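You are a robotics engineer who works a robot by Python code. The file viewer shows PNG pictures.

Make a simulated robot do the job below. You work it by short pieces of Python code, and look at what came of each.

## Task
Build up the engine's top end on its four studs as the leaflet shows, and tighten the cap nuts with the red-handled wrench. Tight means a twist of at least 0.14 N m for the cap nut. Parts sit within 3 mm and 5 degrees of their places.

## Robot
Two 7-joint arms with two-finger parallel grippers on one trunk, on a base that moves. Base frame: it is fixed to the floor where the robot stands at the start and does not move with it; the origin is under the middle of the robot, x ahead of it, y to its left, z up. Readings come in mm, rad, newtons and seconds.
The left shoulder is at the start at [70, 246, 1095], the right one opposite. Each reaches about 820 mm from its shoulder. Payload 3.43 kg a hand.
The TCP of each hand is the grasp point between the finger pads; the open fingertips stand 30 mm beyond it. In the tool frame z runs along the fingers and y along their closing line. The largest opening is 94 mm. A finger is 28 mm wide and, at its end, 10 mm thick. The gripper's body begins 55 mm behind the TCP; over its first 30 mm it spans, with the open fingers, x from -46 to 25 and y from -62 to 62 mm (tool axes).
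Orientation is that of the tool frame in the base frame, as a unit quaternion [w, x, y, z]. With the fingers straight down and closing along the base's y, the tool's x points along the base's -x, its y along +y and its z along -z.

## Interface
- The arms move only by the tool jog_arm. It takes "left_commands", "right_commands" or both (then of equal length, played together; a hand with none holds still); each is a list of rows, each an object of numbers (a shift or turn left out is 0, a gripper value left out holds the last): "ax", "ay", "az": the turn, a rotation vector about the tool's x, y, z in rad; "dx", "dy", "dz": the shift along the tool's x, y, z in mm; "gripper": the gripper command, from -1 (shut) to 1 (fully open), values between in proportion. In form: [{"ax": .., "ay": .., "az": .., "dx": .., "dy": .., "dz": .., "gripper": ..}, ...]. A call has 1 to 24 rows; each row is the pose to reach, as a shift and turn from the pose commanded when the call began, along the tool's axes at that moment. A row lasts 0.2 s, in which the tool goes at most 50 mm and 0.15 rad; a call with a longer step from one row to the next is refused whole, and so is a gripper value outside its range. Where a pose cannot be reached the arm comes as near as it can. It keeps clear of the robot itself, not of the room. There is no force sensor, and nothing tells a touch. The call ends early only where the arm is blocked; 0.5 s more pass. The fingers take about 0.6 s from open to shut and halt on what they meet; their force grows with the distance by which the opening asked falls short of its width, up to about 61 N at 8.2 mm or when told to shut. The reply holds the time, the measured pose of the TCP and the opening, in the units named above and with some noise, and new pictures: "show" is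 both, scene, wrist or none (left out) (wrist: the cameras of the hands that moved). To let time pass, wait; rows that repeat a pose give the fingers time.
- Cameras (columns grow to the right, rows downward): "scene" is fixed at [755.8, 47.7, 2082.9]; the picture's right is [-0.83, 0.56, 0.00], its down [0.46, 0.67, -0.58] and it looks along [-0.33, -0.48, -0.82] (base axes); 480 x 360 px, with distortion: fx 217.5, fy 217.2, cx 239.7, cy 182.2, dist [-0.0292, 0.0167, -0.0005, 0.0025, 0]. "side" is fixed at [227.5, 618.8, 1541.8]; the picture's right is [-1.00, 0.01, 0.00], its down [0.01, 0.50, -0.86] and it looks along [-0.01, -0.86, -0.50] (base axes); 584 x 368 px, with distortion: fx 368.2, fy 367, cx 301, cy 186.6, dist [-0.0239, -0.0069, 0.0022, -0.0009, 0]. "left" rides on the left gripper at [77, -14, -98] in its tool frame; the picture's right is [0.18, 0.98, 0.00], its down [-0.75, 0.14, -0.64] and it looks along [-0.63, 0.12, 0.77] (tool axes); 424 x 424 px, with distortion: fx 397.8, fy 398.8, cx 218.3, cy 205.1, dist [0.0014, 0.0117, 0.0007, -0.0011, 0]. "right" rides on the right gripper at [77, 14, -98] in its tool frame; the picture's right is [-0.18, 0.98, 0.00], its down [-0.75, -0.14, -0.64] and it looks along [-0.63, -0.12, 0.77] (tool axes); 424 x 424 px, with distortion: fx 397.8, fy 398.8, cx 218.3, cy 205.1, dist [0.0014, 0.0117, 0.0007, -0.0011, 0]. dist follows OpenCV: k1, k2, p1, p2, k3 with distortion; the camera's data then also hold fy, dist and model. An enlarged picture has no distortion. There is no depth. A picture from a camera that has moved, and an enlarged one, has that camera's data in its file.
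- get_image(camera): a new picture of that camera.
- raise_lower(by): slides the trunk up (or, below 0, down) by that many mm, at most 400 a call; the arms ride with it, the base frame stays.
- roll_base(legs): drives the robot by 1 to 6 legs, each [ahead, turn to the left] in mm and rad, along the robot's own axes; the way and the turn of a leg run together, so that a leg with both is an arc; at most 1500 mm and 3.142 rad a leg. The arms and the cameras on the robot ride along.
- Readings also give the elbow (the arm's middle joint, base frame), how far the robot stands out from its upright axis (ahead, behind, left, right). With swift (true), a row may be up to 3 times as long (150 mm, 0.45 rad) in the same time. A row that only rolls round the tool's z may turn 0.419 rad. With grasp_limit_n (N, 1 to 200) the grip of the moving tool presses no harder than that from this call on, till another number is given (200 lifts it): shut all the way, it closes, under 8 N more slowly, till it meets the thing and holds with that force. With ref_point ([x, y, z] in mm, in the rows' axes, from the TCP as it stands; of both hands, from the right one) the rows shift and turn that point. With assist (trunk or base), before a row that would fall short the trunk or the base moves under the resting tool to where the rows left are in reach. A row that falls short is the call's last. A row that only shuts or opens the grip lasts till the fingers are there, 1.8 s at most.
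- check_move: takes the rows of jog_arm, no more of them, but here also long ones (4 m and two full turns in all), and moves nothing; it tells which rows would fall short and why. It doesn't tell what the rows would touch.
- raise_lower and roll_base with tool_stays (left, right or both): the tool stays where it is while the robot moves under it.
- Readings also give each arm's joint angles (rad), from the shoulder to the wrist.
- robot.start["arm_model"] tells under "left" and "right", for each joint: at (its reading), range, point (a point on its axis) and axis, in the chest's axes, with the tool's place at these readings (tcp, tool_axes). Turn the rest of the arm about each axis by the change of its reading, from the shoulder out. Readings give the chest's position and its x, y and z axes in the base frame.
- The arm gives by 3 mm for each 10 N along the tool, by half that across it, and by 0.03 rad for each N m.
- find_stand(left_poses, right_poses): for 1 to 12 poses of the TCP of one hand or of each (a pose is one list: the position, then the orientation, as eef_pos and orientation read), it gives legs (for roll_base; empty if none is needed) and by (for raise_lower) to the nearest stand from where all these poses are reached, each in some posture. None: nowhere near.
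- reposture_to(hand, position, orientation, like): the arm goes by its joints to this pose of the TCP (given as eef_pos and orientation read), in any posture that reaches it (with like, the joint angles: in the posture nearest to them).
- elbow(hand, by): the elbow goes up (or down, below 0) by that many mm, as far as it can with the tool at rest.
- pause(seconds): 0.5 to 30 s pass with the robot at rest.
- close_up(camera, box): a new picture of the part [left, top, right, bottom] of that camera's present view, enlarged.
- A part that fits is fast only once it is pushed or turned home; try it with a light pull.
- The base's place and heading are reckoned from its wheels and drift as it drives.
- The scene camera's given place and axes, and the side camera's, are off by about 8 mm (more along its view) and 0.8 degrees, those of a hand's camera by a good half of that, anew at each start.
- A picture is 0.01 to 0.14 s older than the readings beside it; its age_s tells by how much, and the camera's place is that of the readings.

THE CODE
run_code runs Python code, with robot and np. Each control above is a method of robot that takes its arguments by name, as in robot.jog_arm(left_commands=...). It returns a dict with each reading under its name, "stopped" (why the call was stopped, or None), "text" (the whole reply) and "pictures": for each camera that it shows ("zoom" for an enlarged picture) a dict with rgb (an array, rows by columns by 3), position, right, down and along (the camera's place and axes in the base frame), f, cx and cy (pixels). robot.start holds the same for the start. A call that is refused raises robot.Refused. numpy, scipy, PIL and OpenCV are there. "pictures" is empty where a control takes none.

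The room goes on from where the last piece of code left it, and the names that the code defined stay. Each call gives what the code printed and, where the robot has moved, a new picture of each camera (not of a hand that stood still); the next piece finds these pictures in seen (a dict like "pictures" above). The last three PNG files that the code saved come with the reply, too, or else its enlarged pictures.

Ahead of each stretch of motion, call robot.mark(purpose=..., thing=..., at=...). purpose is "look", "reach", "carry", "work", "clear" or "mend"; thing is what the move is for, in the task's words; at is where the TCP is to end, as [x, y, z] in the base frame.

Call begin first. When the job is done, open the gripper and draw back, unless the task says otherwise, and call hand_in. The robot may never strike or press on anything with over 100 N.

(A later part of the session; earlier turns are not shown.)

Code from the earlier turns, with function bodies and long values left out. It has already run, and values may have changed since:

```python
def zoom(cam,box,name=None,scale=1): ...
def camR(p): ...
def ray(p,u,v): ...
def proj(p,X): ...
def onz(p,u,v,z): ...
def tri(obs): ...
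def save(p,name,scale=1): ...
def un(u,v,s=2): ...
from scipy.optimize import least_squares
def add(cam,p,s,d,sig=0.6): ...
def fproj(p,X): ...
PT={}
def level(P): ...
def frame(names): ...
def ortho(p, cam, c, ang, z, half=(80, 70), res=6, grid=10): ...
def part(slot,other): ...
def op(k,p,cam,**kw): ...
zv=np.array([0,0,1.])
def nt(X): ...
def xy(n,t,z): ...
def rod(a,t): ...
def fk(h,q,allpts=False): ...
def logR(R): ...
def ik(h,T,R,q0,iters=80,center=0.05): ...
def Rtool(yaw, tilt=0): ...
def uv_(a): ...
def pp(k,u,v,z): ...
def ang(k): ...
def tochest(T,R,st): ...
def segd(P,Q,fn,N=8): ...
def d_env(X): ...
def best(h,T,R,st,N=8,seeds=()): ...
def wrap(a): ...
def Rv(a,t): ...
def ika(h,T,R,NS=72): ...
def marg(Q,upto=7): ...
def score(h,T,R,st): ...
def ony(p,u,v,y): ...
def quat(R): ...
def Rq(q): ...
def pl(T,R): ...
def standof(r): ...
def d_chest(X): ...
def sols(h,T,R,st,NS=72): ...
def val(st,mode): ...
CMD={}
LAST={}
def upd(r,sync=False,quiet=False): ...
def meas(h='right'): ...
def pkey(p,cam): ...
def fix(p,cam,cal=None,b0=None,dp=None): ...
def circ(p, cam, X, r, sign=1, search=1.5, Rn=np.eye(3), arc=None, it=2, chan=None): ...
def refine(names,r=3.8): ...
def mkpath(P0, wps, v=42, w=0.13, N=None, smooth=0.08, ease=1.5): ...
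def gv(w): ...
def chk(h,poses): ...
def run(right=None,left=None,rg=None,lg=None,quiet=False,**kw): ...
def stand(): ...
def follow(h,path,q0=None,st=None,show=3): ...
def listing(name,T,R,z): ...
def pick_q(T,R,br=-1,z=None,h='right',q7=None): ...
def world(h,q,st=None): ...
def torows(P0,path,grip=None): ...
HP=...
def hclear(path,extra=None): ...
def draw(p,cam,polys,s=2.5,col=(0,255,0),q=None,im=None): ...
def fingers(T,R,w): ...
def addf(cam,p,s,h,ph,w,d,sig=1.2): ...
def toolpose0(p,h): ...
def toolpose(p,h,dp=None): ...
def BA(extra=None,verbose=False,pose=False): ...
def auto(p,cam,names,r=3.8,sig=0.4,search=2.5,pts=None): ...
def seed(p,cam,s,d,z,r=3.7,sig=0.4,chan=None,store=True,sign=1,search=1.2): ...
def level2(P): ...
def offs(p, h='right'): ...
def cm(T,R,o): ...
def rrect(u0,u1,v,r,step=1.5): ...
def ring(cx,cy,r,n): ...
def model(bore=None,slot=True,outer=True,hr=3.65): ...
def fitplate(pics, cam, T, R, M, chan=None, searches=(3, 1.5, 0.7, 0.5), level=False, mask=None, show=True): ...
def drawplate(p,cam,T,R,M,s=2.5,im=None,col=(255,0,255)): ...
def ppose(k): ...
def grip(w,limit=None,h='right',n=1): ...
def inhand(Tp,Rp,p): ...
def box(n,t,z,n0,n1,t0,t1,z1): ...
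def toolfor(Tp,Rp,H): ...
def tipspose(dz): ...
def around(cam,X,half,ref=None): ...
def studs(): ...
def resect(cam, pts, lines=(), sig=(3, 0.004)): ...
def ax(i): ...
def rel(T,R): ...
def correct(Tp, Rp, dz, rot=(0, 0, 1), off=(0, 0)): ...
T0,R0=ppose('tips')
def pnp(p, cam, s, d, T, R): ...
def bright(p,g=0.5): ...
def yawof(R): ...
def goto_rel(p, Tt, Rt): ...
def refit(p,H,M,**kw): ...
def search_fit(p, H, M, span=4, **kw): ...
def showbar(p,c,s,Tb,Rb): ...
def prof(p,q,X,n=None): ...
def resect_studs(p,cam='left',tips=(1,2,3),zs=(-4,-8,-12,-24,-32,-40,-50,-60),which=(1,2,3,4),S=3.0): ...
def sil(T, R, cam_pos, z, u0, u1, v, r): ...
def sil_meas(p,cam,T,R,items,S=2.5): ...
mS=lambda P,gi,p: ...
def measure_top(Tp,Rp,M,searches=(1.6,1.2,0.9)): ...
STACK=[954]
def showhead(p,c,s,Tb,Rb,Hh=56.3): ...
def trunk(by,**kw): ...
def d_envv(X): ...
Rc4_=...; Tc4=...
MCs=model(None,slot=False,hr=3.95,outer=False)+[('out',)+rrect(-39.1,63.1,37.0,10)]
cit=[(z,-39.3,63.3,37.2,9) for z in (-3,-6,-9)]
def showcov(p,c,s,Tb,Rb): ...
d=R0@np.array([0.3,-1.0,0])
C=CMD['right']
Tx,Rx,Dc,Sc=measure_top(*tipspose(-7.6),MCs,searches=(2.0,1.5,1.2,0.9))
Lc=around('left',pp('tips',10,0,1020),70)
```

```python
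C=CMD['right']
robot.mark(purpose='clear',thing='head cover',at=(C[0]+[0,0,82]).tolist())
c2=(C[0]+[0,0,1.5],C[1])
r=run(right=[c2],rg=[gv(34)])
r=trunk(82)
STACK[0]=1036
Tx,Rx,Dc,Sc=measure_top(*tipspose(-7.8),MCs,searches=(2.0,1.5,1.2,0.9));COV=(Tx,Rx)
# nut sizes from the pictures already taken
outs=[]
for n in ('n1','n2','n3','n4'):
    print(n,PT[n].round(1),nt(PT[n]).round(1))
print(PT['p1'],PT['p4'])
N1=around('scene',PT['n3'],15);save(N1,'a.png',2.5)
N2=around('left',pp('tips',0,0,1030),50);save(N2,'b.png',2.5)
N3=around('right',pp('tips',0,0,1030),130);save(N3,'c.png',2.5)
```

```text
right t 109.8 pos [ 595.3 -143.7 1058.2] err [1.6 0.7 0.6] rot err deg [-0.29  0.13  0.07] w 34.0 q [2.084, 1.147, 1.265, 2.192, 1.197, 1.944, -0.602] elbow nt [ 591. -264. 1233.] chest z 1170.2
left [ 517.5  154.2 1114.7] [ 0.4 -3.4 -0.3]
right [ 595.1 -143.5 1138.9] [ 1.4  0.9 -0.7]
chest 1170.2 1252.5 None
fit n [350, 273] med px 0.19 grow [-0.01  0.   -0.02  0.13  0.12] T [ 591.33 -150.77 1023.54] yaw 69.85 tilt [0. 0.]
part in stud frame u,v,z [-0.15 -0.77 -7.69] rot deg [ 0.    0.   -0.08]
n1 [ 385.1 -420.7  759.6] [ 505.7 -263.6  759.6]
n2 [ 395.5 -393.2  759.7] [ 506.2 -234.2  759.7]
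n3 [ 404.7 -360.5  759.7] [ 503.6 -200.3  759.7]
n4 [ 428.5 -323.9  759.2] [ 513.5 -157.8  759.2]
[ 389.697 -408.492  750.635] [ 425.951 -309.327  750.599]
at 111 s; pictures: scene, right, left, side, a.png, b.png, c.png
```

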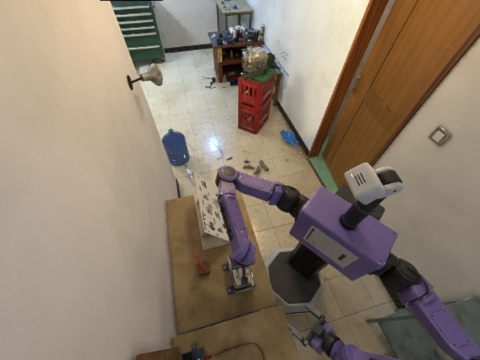

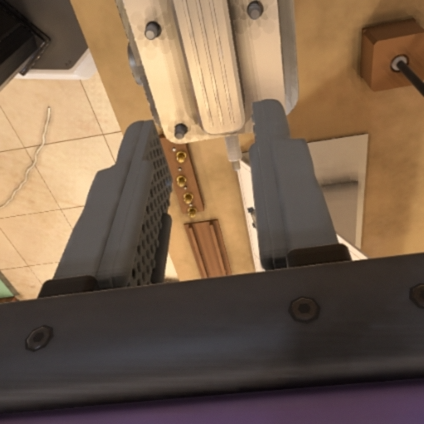

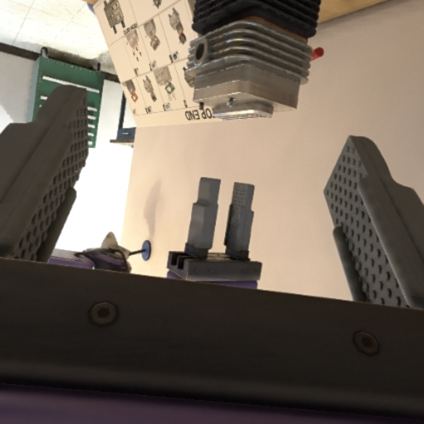

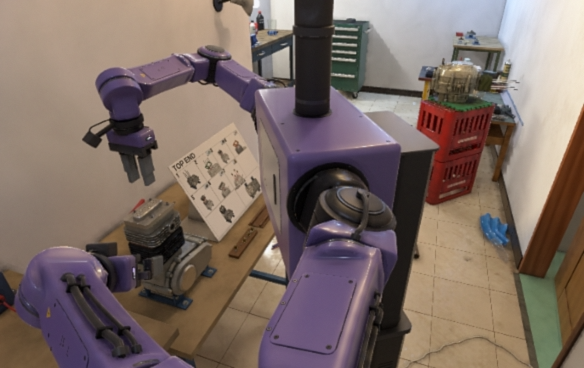

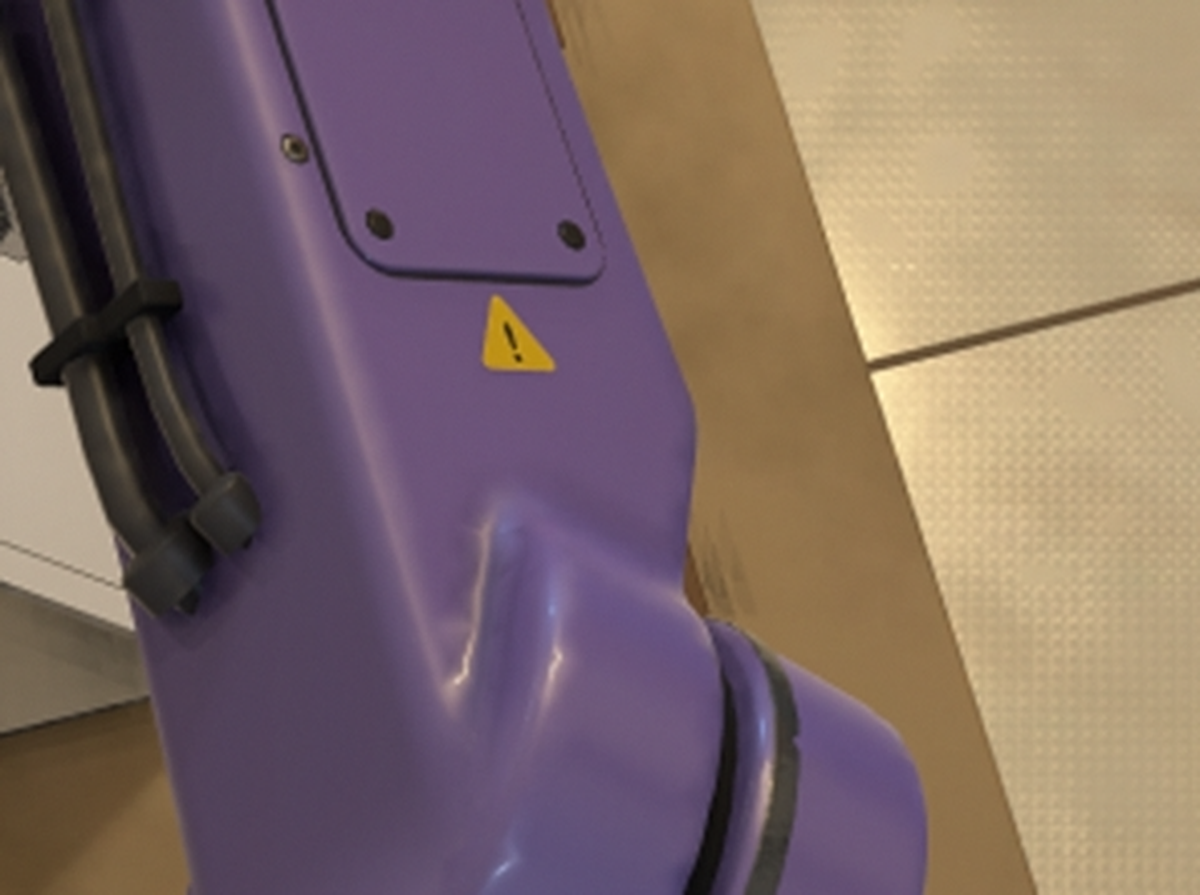

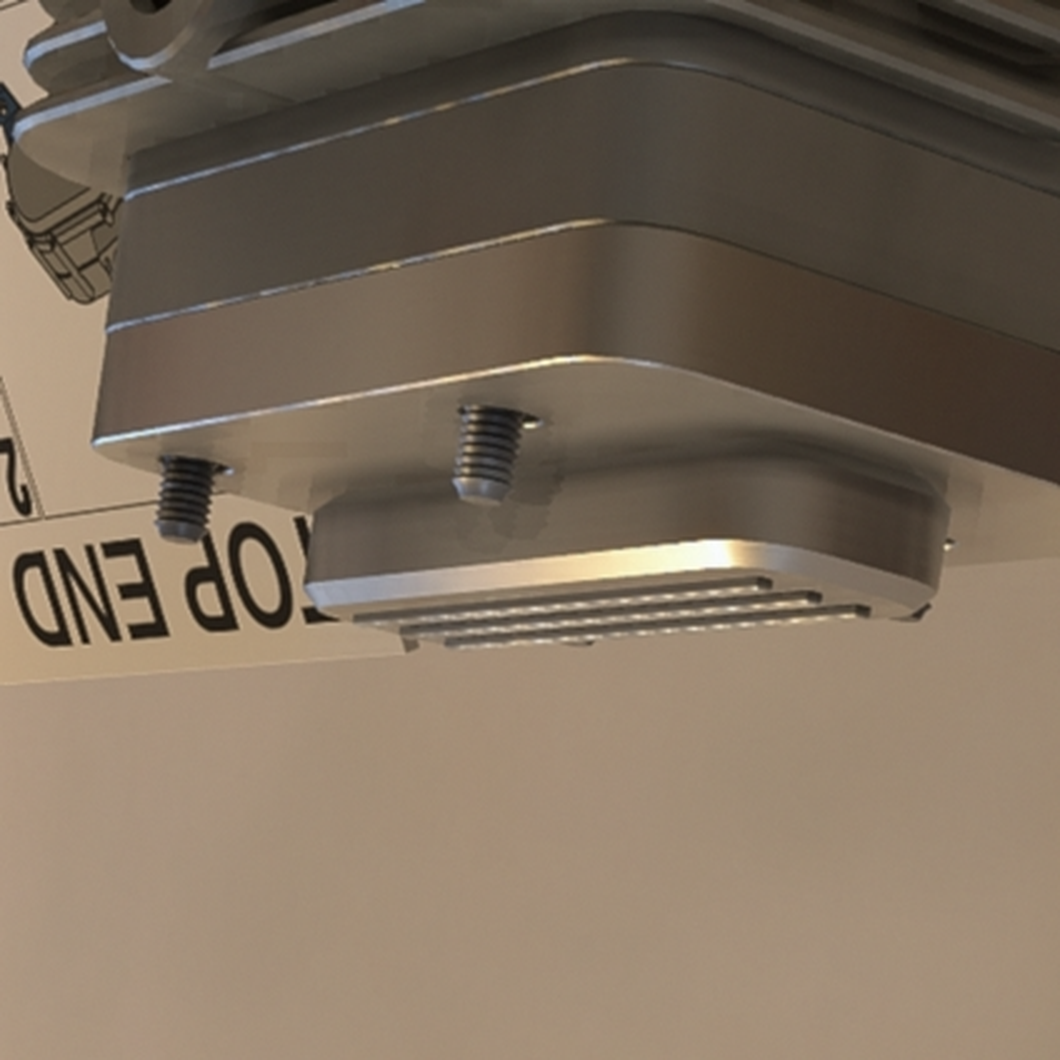

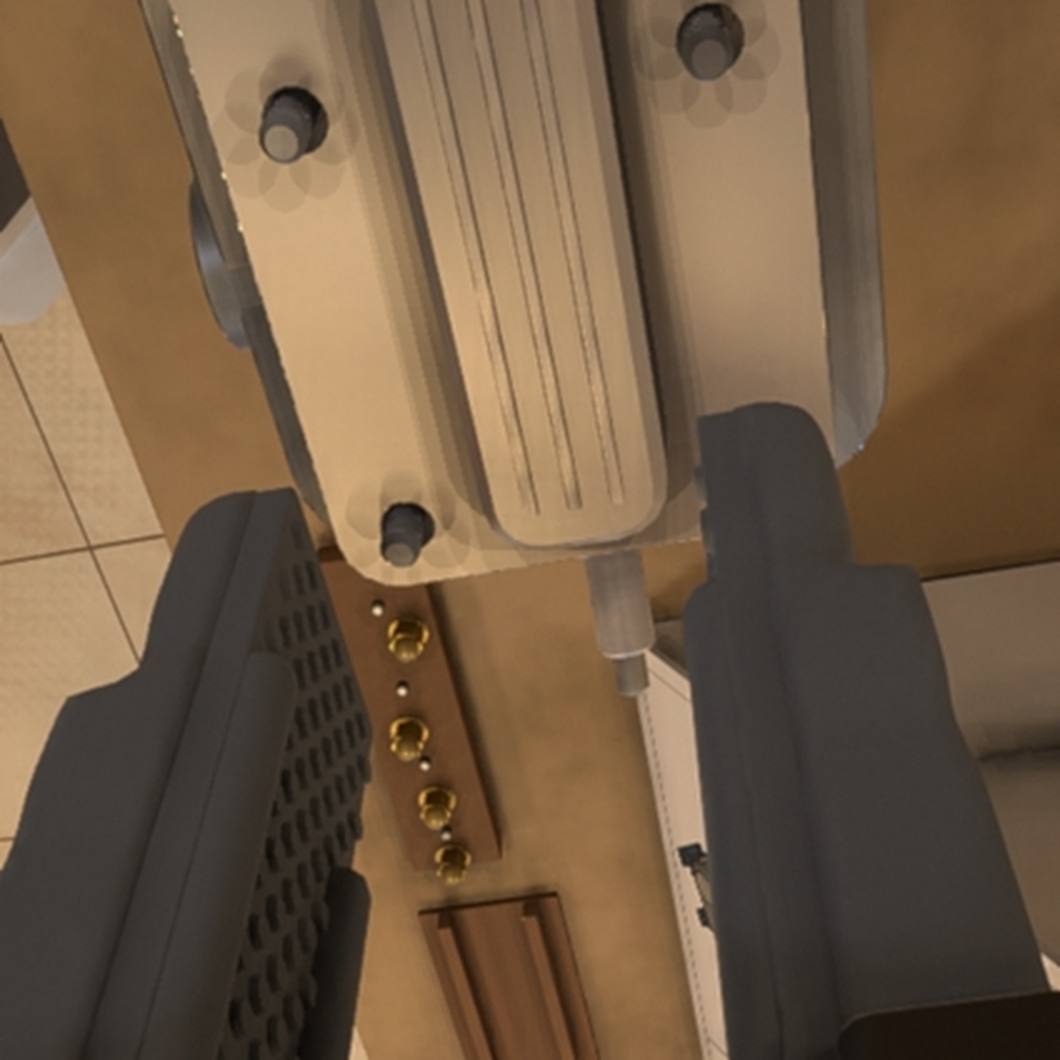

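```python
import inspect
ps=robot.get_image(camera='side')['pictures']['side'];save(ps,'a.png',2)
pn=around('side',np.array([402,-375,755]),22);save(bright(pn,0.7),'b.png',1.5)
pw=around('side',np.array([728,-330,840]),45);save(bright(pw,0.7),'c.png',1.5)
print(pn['rgb'].shape,pn['f'])
```

```text
(372, 584, 3) 3102.3
at 111 s; pictures: a.png, b.png, c.png
```

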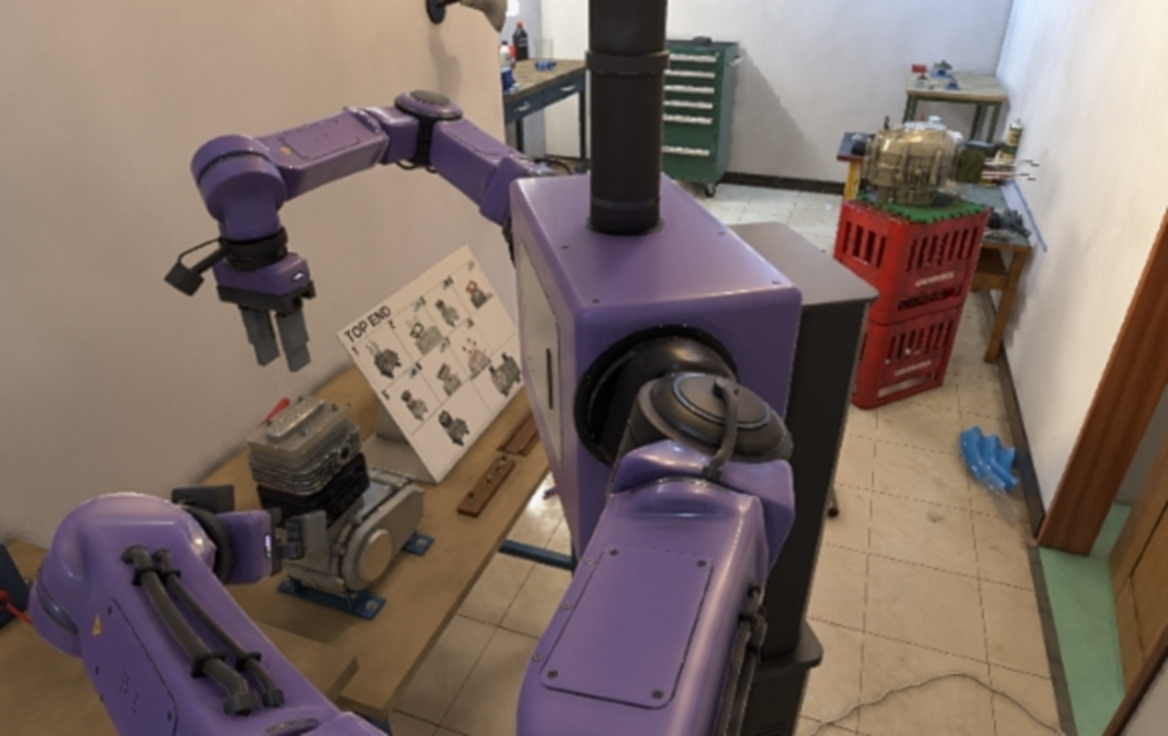

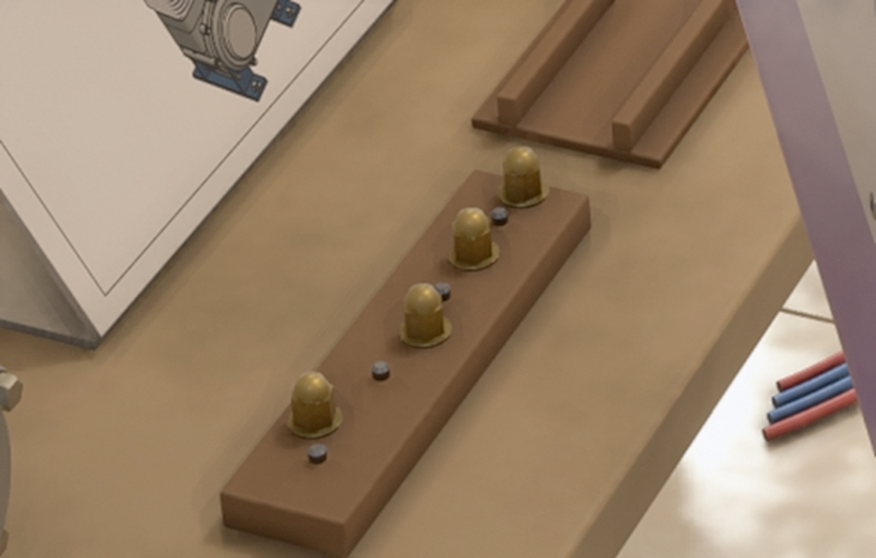

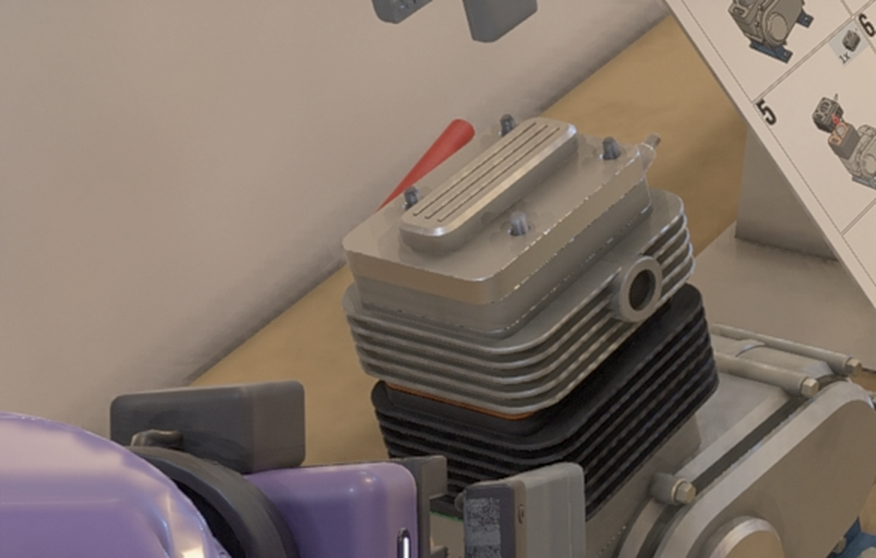

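```python
pl=zoom('side',[168,120,290,240]);save(bright(pl,0.8),'a.png',2)
pn=around('side',np.array([412,-345,755]),11);save(bright(pn,0.7),'b.png',2)
pn2=around('scene',np.array([402,-375,755]),12);save(bright(pn2,0.7),'c.png',2)
print(pn['rgb'].shape,pn['f'],pn2['f'])
```

```text
(372, 584, 3) 5541.3 3222.6
at 111 s; pictures: a.png, b.png, c.png
```

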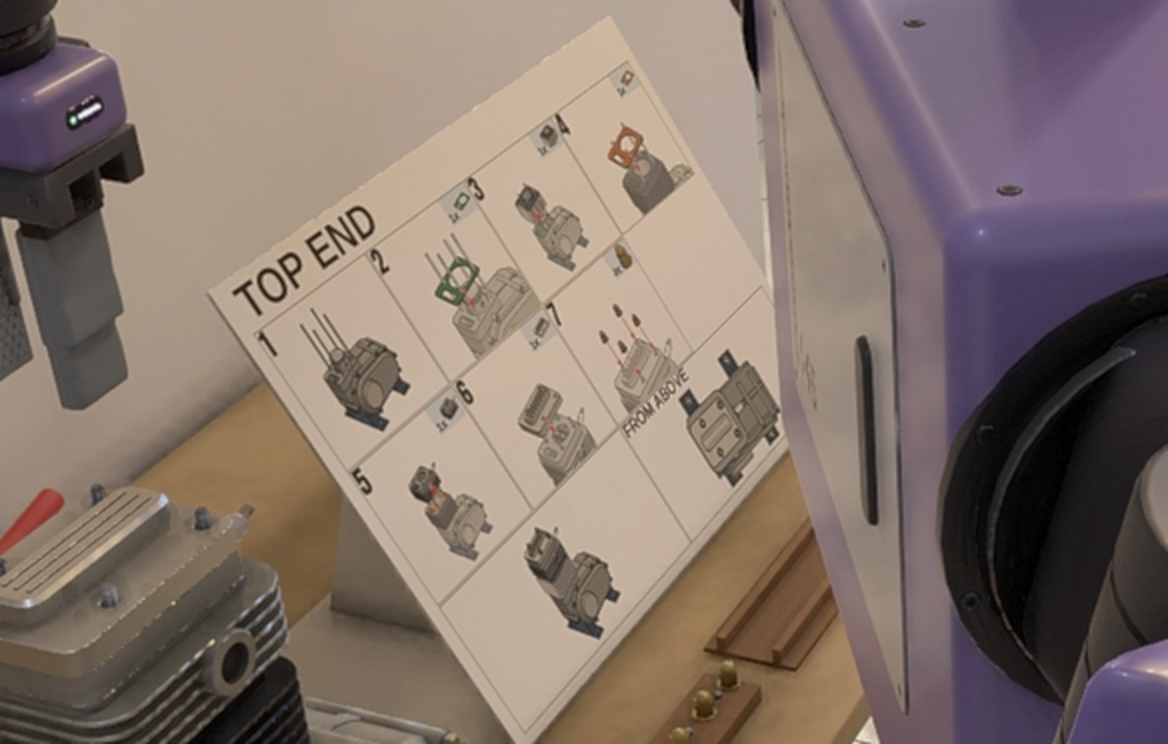

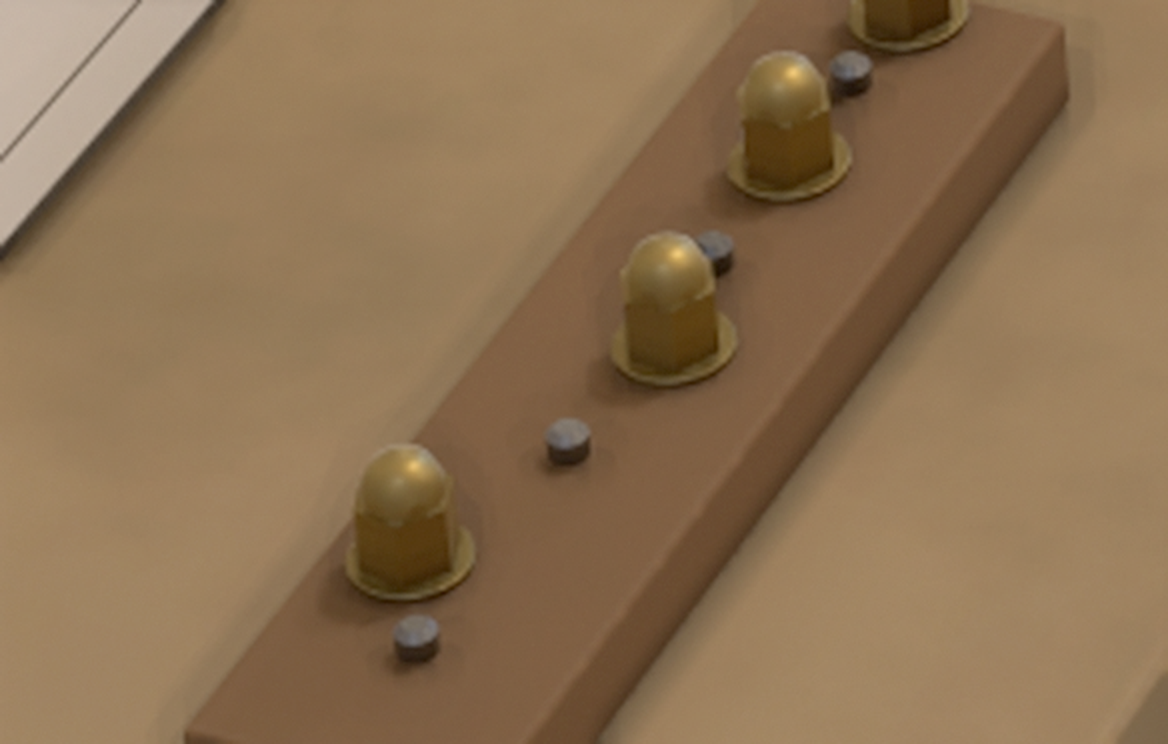

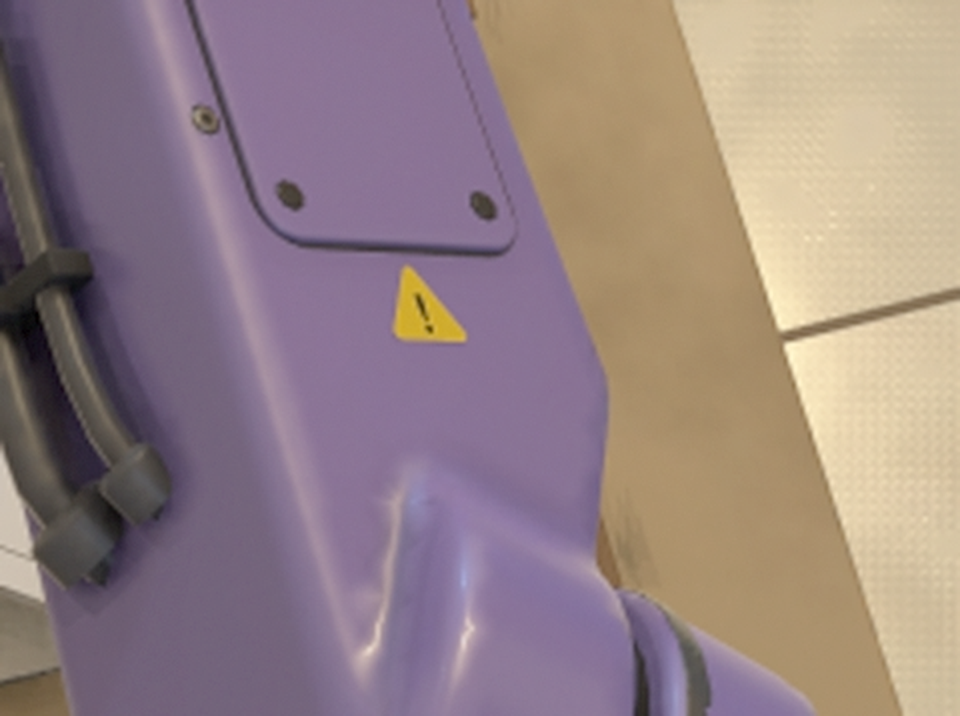

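```python
print({k:PT[k].round(1) for k in PT})
print(HP.shape,HP.min(0),HP.max(0))
uu=R0[:,0] if False else np.array([np.cos(np.radians(69.93)),np.sin(np.radians(69.93)),0]);vv=np.cross(zv,uu)
N4=np.array([428.5,-323.9,748.]);Rg=Rtool(157)
Tg=N4+[0,0,4.5+34]+5*Rg[:,0]
print(hclear([(Tg+[0,0,z],Rg) for z in (0,20,60,100,150,200,250)]))
p=zoom('side',[130,190,270,310]);
body=[Tg+np.array([[x,y,z] for x,y in((-46,-62),(25,-62),(25,62),(-46,62),(-46,-62))])@Rg.T for z in(-55,-85)]
eb=[np.array([xy(n,t,z) for n,t in((535,-90),(660,-90),(660,135),(535,135),(535,-90))]) for z in (735,888)]
save(draw(bright(p,0.7),'side',body+eb,2),'a.png')
p=around('scene',xy(560,-80,830),45)
save(draw(bright(p,0.7),'scene',body+eb,2),'b.png')
```

```text
{'BL': array([ 493.5, -368.3,  739.8]), 'BR': array([ 347.1, -760.3,  740.4]), 'TL': array([ 635.2, -420.4,  999.5]), 'b1': array([ 576.3, -114.1,  886.5]), 'b2': array([ 625.4, -131.8,  886.4]), 'b3': array([ 556.3, -168.7,  886.4]), 'b4': array([ 605.3, -186.5,  886.3]), 'c1': array([ 767.5, -570.9,  818.4]), 'c2': array([ 732.8, -532. ,  818.5]), 'c3': array([ 689.4, -570.7,  818.5]), 'c4': array([ 724.1, -609.7,  818.4]), 'fNR': array([ 491.8, -221.8,  745.6]), 'fNS': array([536.6, -99.3, 745.5]), 'g1': array([ 345.1, -622.5,  751.4]), 'g2': array([ 296.1, -604.6,  751.3]), 'g4': array([ 325.2, -677.1,  751.4]), 'h1': array([ 814.8, -223.2,  790.9]), 'h2': array([ 773.3, -182.5,  791.1]), 'h3': array([ 809.8, -145.2,  791. ]), 'h4': array([ 851.3, -185.9,  791. ]), 'k0': array([560.9, -77.2, 809.9]), 'k1': array([555.4, -93.6, 850.9]), 'k2': array([ 540.9, -132.5,  868.4]), 'k3': array([ 508.1, -222. ,  854.6]), 'k4': array([ 496.3, -255.6,  839.5]), 'n1': array([ 385.1, -420.7,  759.6]), 'n2': array([ 395.5, -393.2,  759.7]), 'n3': array([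 404.7, -360.5,  759.7]), 'n4': array([ 428.5, -323.9,  759.2]), 'o1': array([ 393.1, -490.5,  751.3]), 'o2': array([ 344.2, -472.6,  751.4]), 'o3': array([ 324.2, -527.3,  751.5]), 'o4': array([ 373.2, -545.1,  751.3]), 'p1': array([ 389.7, -408.5,  750.6]), 'p2': array([ 401.9, -375.5,  750.7]), 'p3': array([ 414. , -342.4,  750.6]), 'p4': array([ 426. , -309.3,  750.6]), 't1': array([ 576.2, -114.1, 1031.2]), 't2': array([ 625.1, -132. , 1031.2]), 't3': array([ 556.2, -168.7, 1031.2]), 't4': array([ 605.2, -186.7, 1031.3]), 'v1': array([ 864.3, -363.3,  746.2]), 'v2': array([ 813.7, -350.8,  746.2]), 'v3': array([ 799.7, -407.3,  746.1]), 'v4': array([ 850.3, -419.8,  746.2]), 'w1': array([ 722.5, -382.8,  900.3]), 'w2': array([ 733.2, -275.3,  898.4]), 'g3': array([ 276.2, -659.3,  751.5]), 'fFR': array([ 621.9, -264.9,  754.5])}
(42, 3) [ -60.  -62. -200.] [100.  62.  30.]
[ 0.  8. 15. 15. 24. 63. 72.]
at 111 s; pictures: a.png, b.png
```

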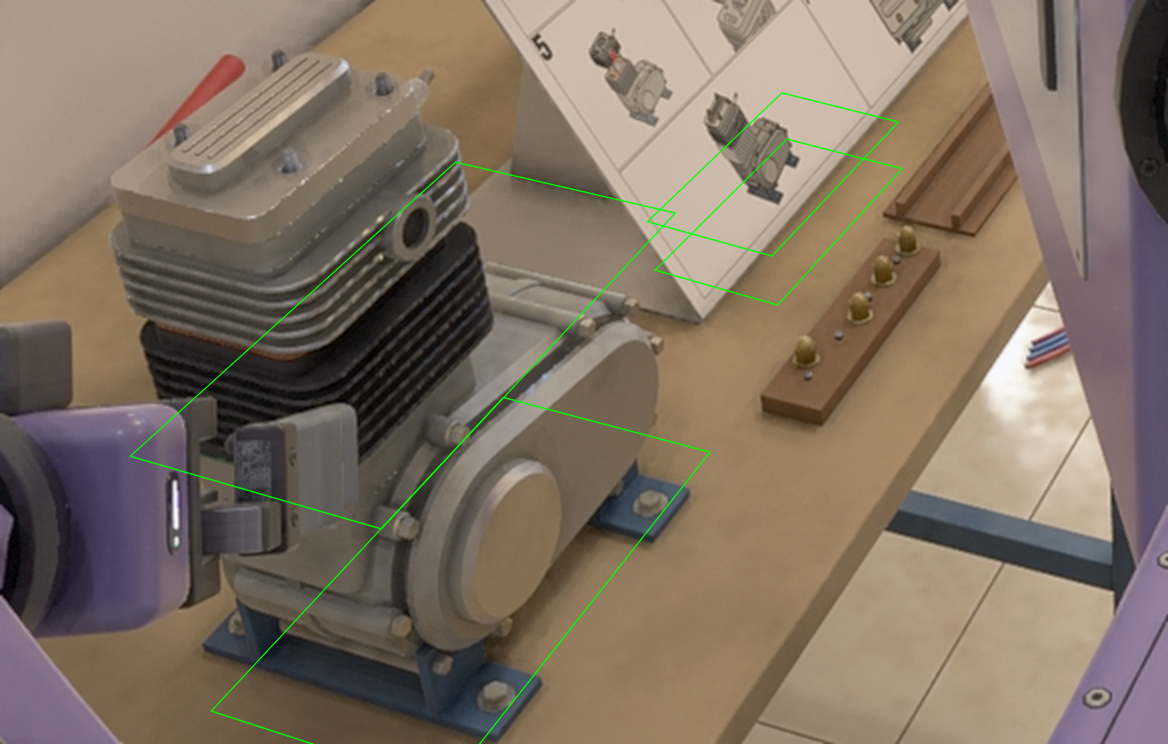

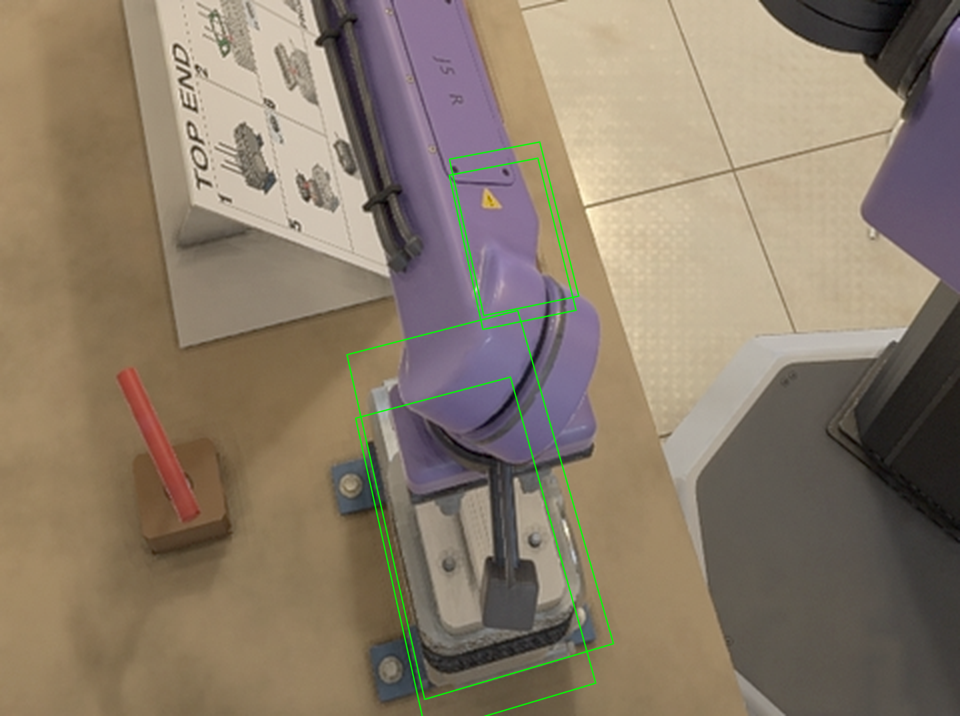

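```python
print(LAST['chest position'],nt(np.array(LAST['right_elbow'])))
st=stand()
for n,t,z in [(508,-158,787),(508,-158,808),(508,-158,830),(508,-158,860),(540,-160,860),(540,-160,900),(570,-160,900),(570,-160,950),(600,-150,950),(600,-150,1000),(620,-120,1050),(620,-100,1090),(600,-60,1090),(590,0,1090)]:
    Q,m,c,EL=sols('right',xy(n,t,z),Rtool(157),st,360)
    ok=Q[:,5]>0 if len(Q) else []
    if len(Q) and ok.any():
        k=np.argmax(np.where(ok,m,-9));print((n,t,z),ok.sum(),Q[k].round(2),m[k].round(2),c[k].round(),hclear([(xy(n,t,z),Rtool(157))]))
    else: print((n,t,z),'none')
```

```text
[151.1, -12.3, 1252.5] [ 591.046 -265.779 1313.5  ]
(508, -158, 787) 720 [ 1.58 -0.14 -0.45  2.25 -0.91  0.92  1.03] 0.26 23.0 [0.]
(508, -158, 808) 720 [ 1.62 -0.2  -0.49  2.32 -0.96  0.97  1.07] 0.19 30.0 [8.]
(508, -158, 830) 720 [ 1.66 -0.27 -0.53  2.39 -1.02  1.02  1.12] 0.13 42.0 [8.]
(508, -158, 860) 720 [ 1.71 -0.36 -0.59  2.47 -1.12  1.09  1.18] 0.04 62.0 [15.]
(540, -160, 860) 720 [ 1.76 -0.28 -0.62  2.39 -1.21  1.    1.25] 0.12 61.0 [14.]
(540, -160, 900) 720 [ 1.85 -0.36 -0.69  2.49 -1.35  1.06  1.31] 0.02 70.0 [14.]
(570, -160, 900) 720 [ 1.9  -0.29 -0.71  2.4  -1.44  0.97  1.4 ] 0.11 74.0 [12.]
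(570, -160, 950) 610 [ 2.03 -0.38 -0.8   2.5  -1.64  1.03  1.48] 0.02 61.0 [34.]
(600, -150, 950) 602 [ 2.13 -0.28 -0.74  2.4  -1.74  0.88  1.64] 0.11 62.0 [32.]
(600, -150, 1000) 542 [ 2.3  -0.35 -0.81  2.46 -1.98  0.92  1.77] 0.05 43.0 [55.]
(620, -120, 1050) 506 [ 2.62 -0.3  -0.69  2.42 -2.42  0.81  2.23] 0.1 33.0 [27.]
(620, -100, 1090) 486 [ 2.83 -0.29 -0.6   2.41 -2.72  0.85  2.51] 0.1 38.0 [25.]
(600, -60, 1090) 486 [-1.02  1.41 -2.    2.45  0.88  2.12 -2.49] 0.06 147.0 [24.]
(590, 0, 1090) 486 [ 2.86  1.29  0.33  2.41  1.28  1.67 -2.1 ] 0.1 141.0 [24.]
at 111 s; pictures: none, as the robot has not moved
```

```python
Rg=Rtool(157);Tg=N4+[0,0,4.5+34]+5*Rg[:,0];Tpre=Tg+[0,0,24]
def route(wps,P0=None,**k):
    path=mkpath(P0 or CMD['right'],wps,**k);print(len(path),hclear(path));follow('right',path,show=2);print(chk('right',path));return path
path=route([(xy(645,-95,1090),Rtool(100)),(xy(622,-165,975),Rtool(130)),(xy(555,-172,880),Rtool(150)),(Tpre,Rg)])
```

```text
15 [69. 59. 47. 42. 33. 34. 43. 53. 57. 37. 20. 21. 18. 11.  8.]
0 [ 2.1   1.21  1.25  2.22  1.18  1.95 -0.67] m 0.29 c 191 dq 0.07 elbow [ 582. -279. 1310.]
2 [ 2.18  1.49  1.12  2.31  1.02  2.04 -1.14] m 0.21 c 205 dq 0.25 elbow [ 538. -340. 1270.]
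4 [ 2.02  1.77  1.24  2.33  0.86  2.11 -1.65] m 0.18 c 206 dq 0.24 elbow [ 482. -380. 1231.]
6 [ 1.92  1.94  1.19  2.36  0.79  1.98 -1.96] m 0.15 c 172 dq 0.14 elbow [ 437. -399. 1215.]
8 [ 1.82  2.06  1.08  2.37  0.75  1.78 -2.2 ] m 0.14 c 143 dq 0.12 elbow [ 400. -408. 1211.]
10 [ 1.74  2.13  0.9   2.4   0.66  1.54 -2.33] m 0.11 c 112 dq 0.13 elbow [ 375. -413. 1212.]
12 [ 1.72  2.09  0.62  2.38  0.5   1.3  -2.29] m 0.13 c 92 dq 0.16 elbow [ 382. -412. 1210.]
14 [ 1.81  2.01  0.37  2.33  0.38  1.18 -2.18] m 0.19 c 90 dq 0.08 elbow [ 401. -406. 1199.]
every row is in reach
at 111 s; pictures: scene, side
```

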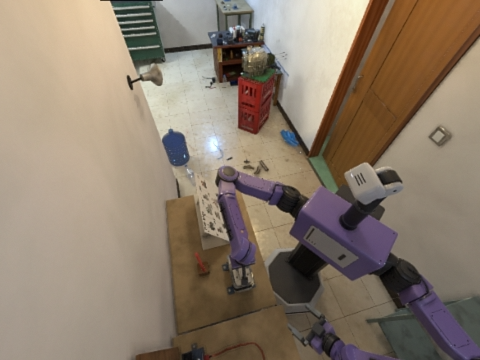

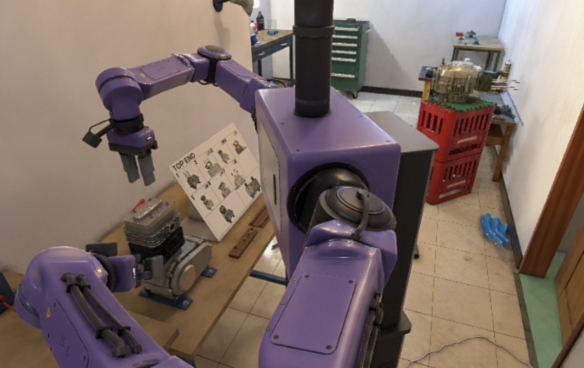

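```python
robot.mark(purpose='reach',thing='first cap nut',at=[float(x) for x in Tg])
r=run(right=path,rg=[gv(25)]*len(path))
def look(X,half=40,cam='right'):
    return around(cam,X,half)
pr=robot.get_image(camera='right')['pictures']['right']
pz=look(N4+[0,0,14],60);save(bright(pz,0.7),'a.png',2)
pn=around('side',N4+[0,0,20],16);save(bright(pn,0.7),'b.png',2)
```

```text
right t 114.9 pos [ 424.9 -322.7  810.5] err [ 1.  -0.8  0. ] rot err deg [-0.02 -0.11 -0.07] w 25.5 q [1.815, 2.011, 0.363, 2.325, 0.382, 1.182, -2.178] elbow nt [ 401. -409. 1196.] chest z 1251.6
at 115 s; pictures: scene, right, side, a.png, b.png
```

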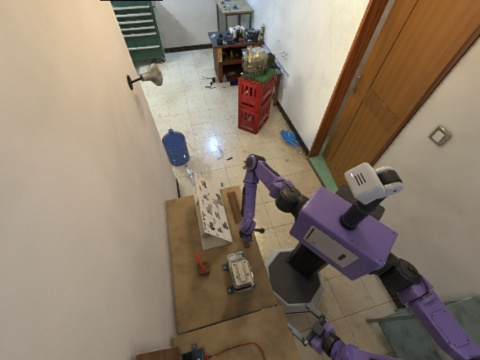

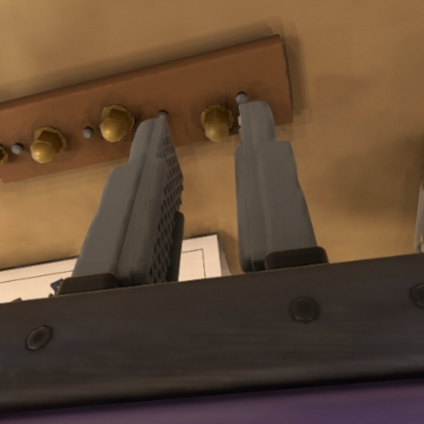

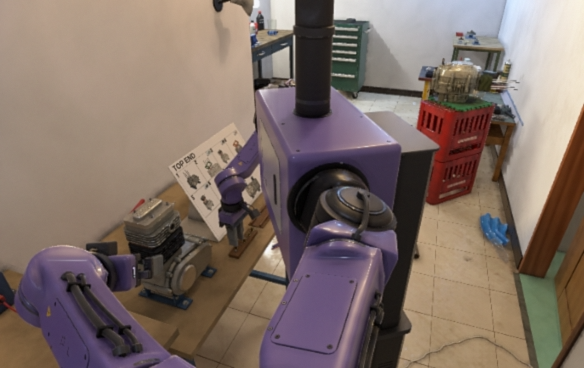

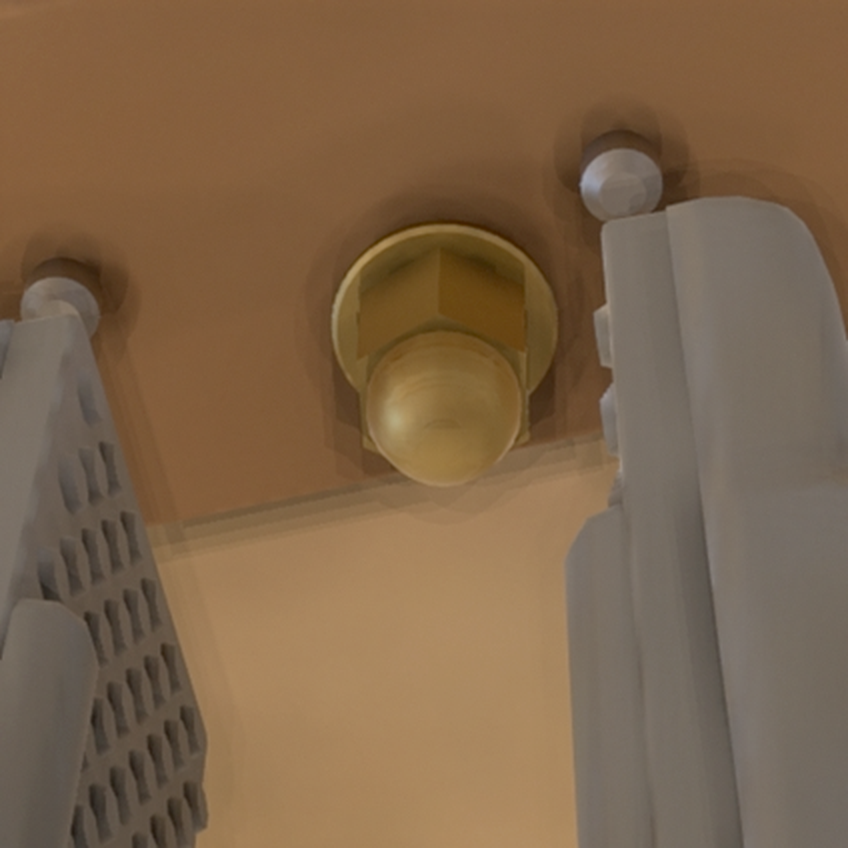

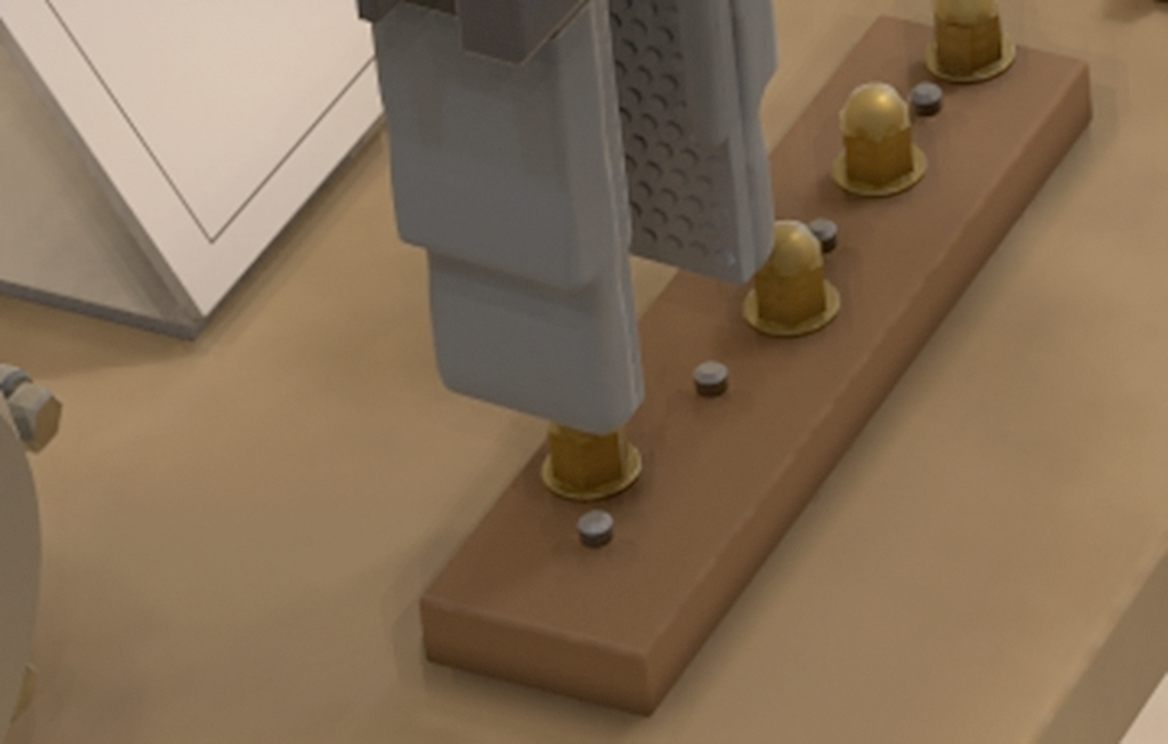

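```python
NUT=dict(rf=7.0,tf=1.0,af=10.0,hh=10.5,rd=4.7,zd=11.5)
def nutpolys(T,R,q,N=None):
    N=N or NUT;a=np.linspace(0,2*np.pi,49);P=[]
    for z in (0,N['tf']): P.append(np.c_[N['rf']*np.cos(a),N['rf']*np.sin(a),0*a+z])
    b=np.radians(np.arange(7)*60);rc=N['af']/np.sqrt(3)
    for z in (N['tf'],N['hh']): P.append(np.c_[rc*np.cos(b),rc*np.sin(b),0*b+z])
    for x in b[:6]: P.append(np.array([[rc*np.cos(x),rc*np.sin(x),z] for z in (N['tf'],N['hh'])]))
    P=[T+p@R.T for p in P];C=T+N['zd']*R[:,2];d=C-q['position'];d/=np.linalg.norm(d);e1=np.cross(d,zv);e1/=np.linalg.norm(e1);e2=np.cross(d,e1)
    P.append(C+N['rd']*(np.cos(a)[:,None]*e1+np.sin(a)[:,None]*e2));return P
def Rz(deg): return rod(zv,np.radians(deg))
q=fix(pz,'right')
def circ_res(q,C,nrm,r,uv):
    o,d=ray(q,*uv);X=o+d*((C-o)@nrm)/(d@nrm);return np.linalg.norm(X-C)-r
def sph_res(q,C,r,uv):
    o,d=ray(q,*uv);return np.linalg.norm(np.cross(C-o,d))-r
def pt_res(q,X,uv):
    o,d=ray(q,*uv);return list(np.cross(X-o,d))
def res(x):
    T=np.array([x[0],x[1],748.]);yaw,rf,af,hh,tf,rd,zd=x[2:];rc=af/np.sqrt(3);r=[]
    def cor(k,z): a=np.radians(yaw+60*k);return T+[rc*np.cos(a),rc*np.sin(a),z]
    for k,z,uv in[(0,hh,(438,317)),(-1,hh,(358,358)),(1,hh,(524,350)),(2,hh,(529,440)),(-2,hh,(364,449)),(0,tf,(439,247)),(-1,tf,(358,292)),(1,tf,(524,281))]:
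        r+=pt_res(q,cor(k*SG,z),un(*uv))
    for uv in[(440,222),(380,240),(510,244),(332,315),(557,318)]: r.append(circ_res(q,T,zv,rf,un(*uv)))
    for uv in[(340,365),(550,365),(358,392),(530,393)]: r.append(circ_res(q,T+[0,0,tf],zv,rf,un(*uv)))
    for uv in[(366,412),(522,412),(444,487),(390,467),(498,467)]: r.append(sph_res(q,T+[0,0,zd],rd,un(*uv)))
    return r
for SG in (1,-1):
    s=least_squares(res,[428.5,-323.9,157,7,10,10.5,1,4.7,11.5]);print(SG,s.x.round(2),np.abs(s.fun).max().round(2))
print(toolpose(pz,'right')[0].round(1),yawof(toolpose(pz,'right')[1]))
```

```text
1 [ 430.45 -323.79  146.81    8.49   -4.16    5.53   -7.95    4.74    9.04] 5.49
-1 [ 429.92 -323.3   149.72    7.06   10.09    9.34    0.37    4.7    10.32] 0.22
[ 424.9 -323.1  810.1] 156.71782640992564
at 115 s; pictures: none, as the robot has not moved
```

```python
NUT=dict(rf=7.0,tf=0.7,af=10.0,hh=9.6,rd=4.7,zd=10.5)
def fingers(T,R,w,zt=34):
    P=[]
    for sg in (1,-1):
        y=sg*w/2;P.append(T+np.array([[14,y,zt-22],[14,y,zt],[-14,y,zt],[-14,y,zt-22]])@R.T)
    return P
Tn=np.array([429.92,-323.3,748.]);Tt,Rt=toolpose(pz,'right')
save(draw(bright(pz,0.7),'right',nutpolys(Tn,Rz(149.7),q)+fingers(Tt,Rt,25.5),2),'a.png')
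qs=fix(pn,'side')
save(draw(bright(pn,0.7),'side',nutpolys(Tn,Rz(149.7),qs)+fingers(Tt,Rt,25.5)+[[PT['p4']],[PT['p3']]],2),'b.png')
print(fproj(q,np.array([PT['p4'],PT['p3']]))*2)
```

```text
[[601.112 179.29 ]
 [ 41.633 307.043]]
at 115 s; pictures: a.png, b.png
```

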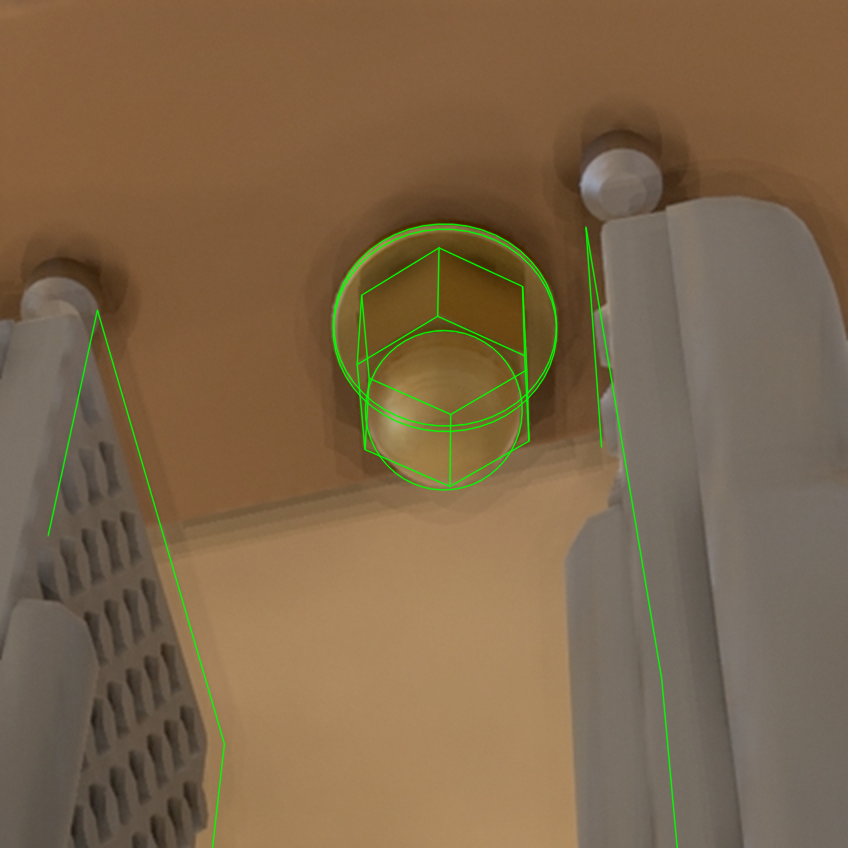

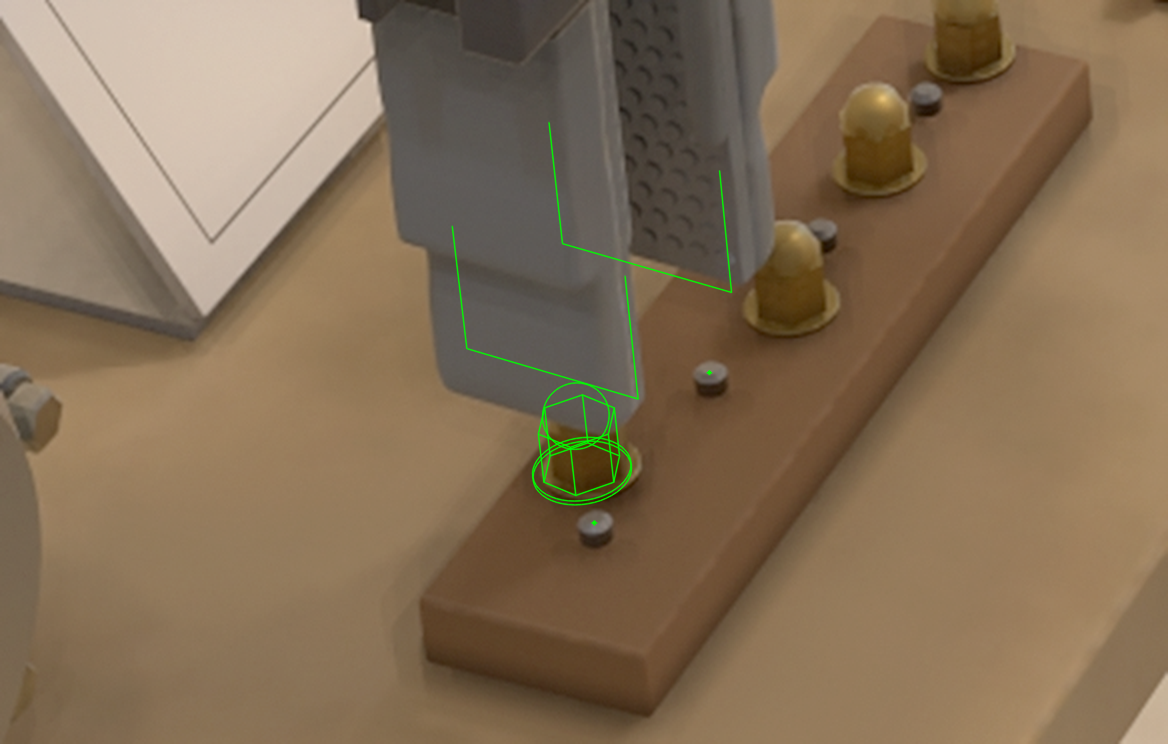

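```python
Rg=Rtool(149.7);Tg=Tn+[0,0,4.5+34]+5*Rg[:,0]
Tc,Rc=goto_rel(pz,Tg,Rg);print(Tc-CMD['right'][0])
path=mkpath(CMD['right'],[(Tc,Rc)],v=12,w=0.06)
r=run(right=path,rg=[gv(20)]*len(path))
pz=look(Tn+[0,0,8],60);q=fix(pz,'right');Tt,Rt=toolpose(pz,'right')
save(draw(bright(pz,0.7),'right',nutpolys(Tn,Rz(149.7),q)+fingers(Tt,Rt,20),2),'a.png')
pn=around('side',N4+[0,0,20],16);save(bright(pn,0.7),'b.png',2)
```

```text
[  0.698   2.302 -23.633]
right t 116.2 pos [ 426.1 -319.2  785. ] err [ 1.5  0.4 -1.9] rot err deg [-0.18 -0.04 -0.11] w 20.6 q [1.988, 2.011, 0.166, 2.243, 0.344, 1.161, -2.04] elbow nt [ 404. -400. 1180.] chest z 1254.5
at 116 s; pictures: scene, right, side, a.png, b.png
```

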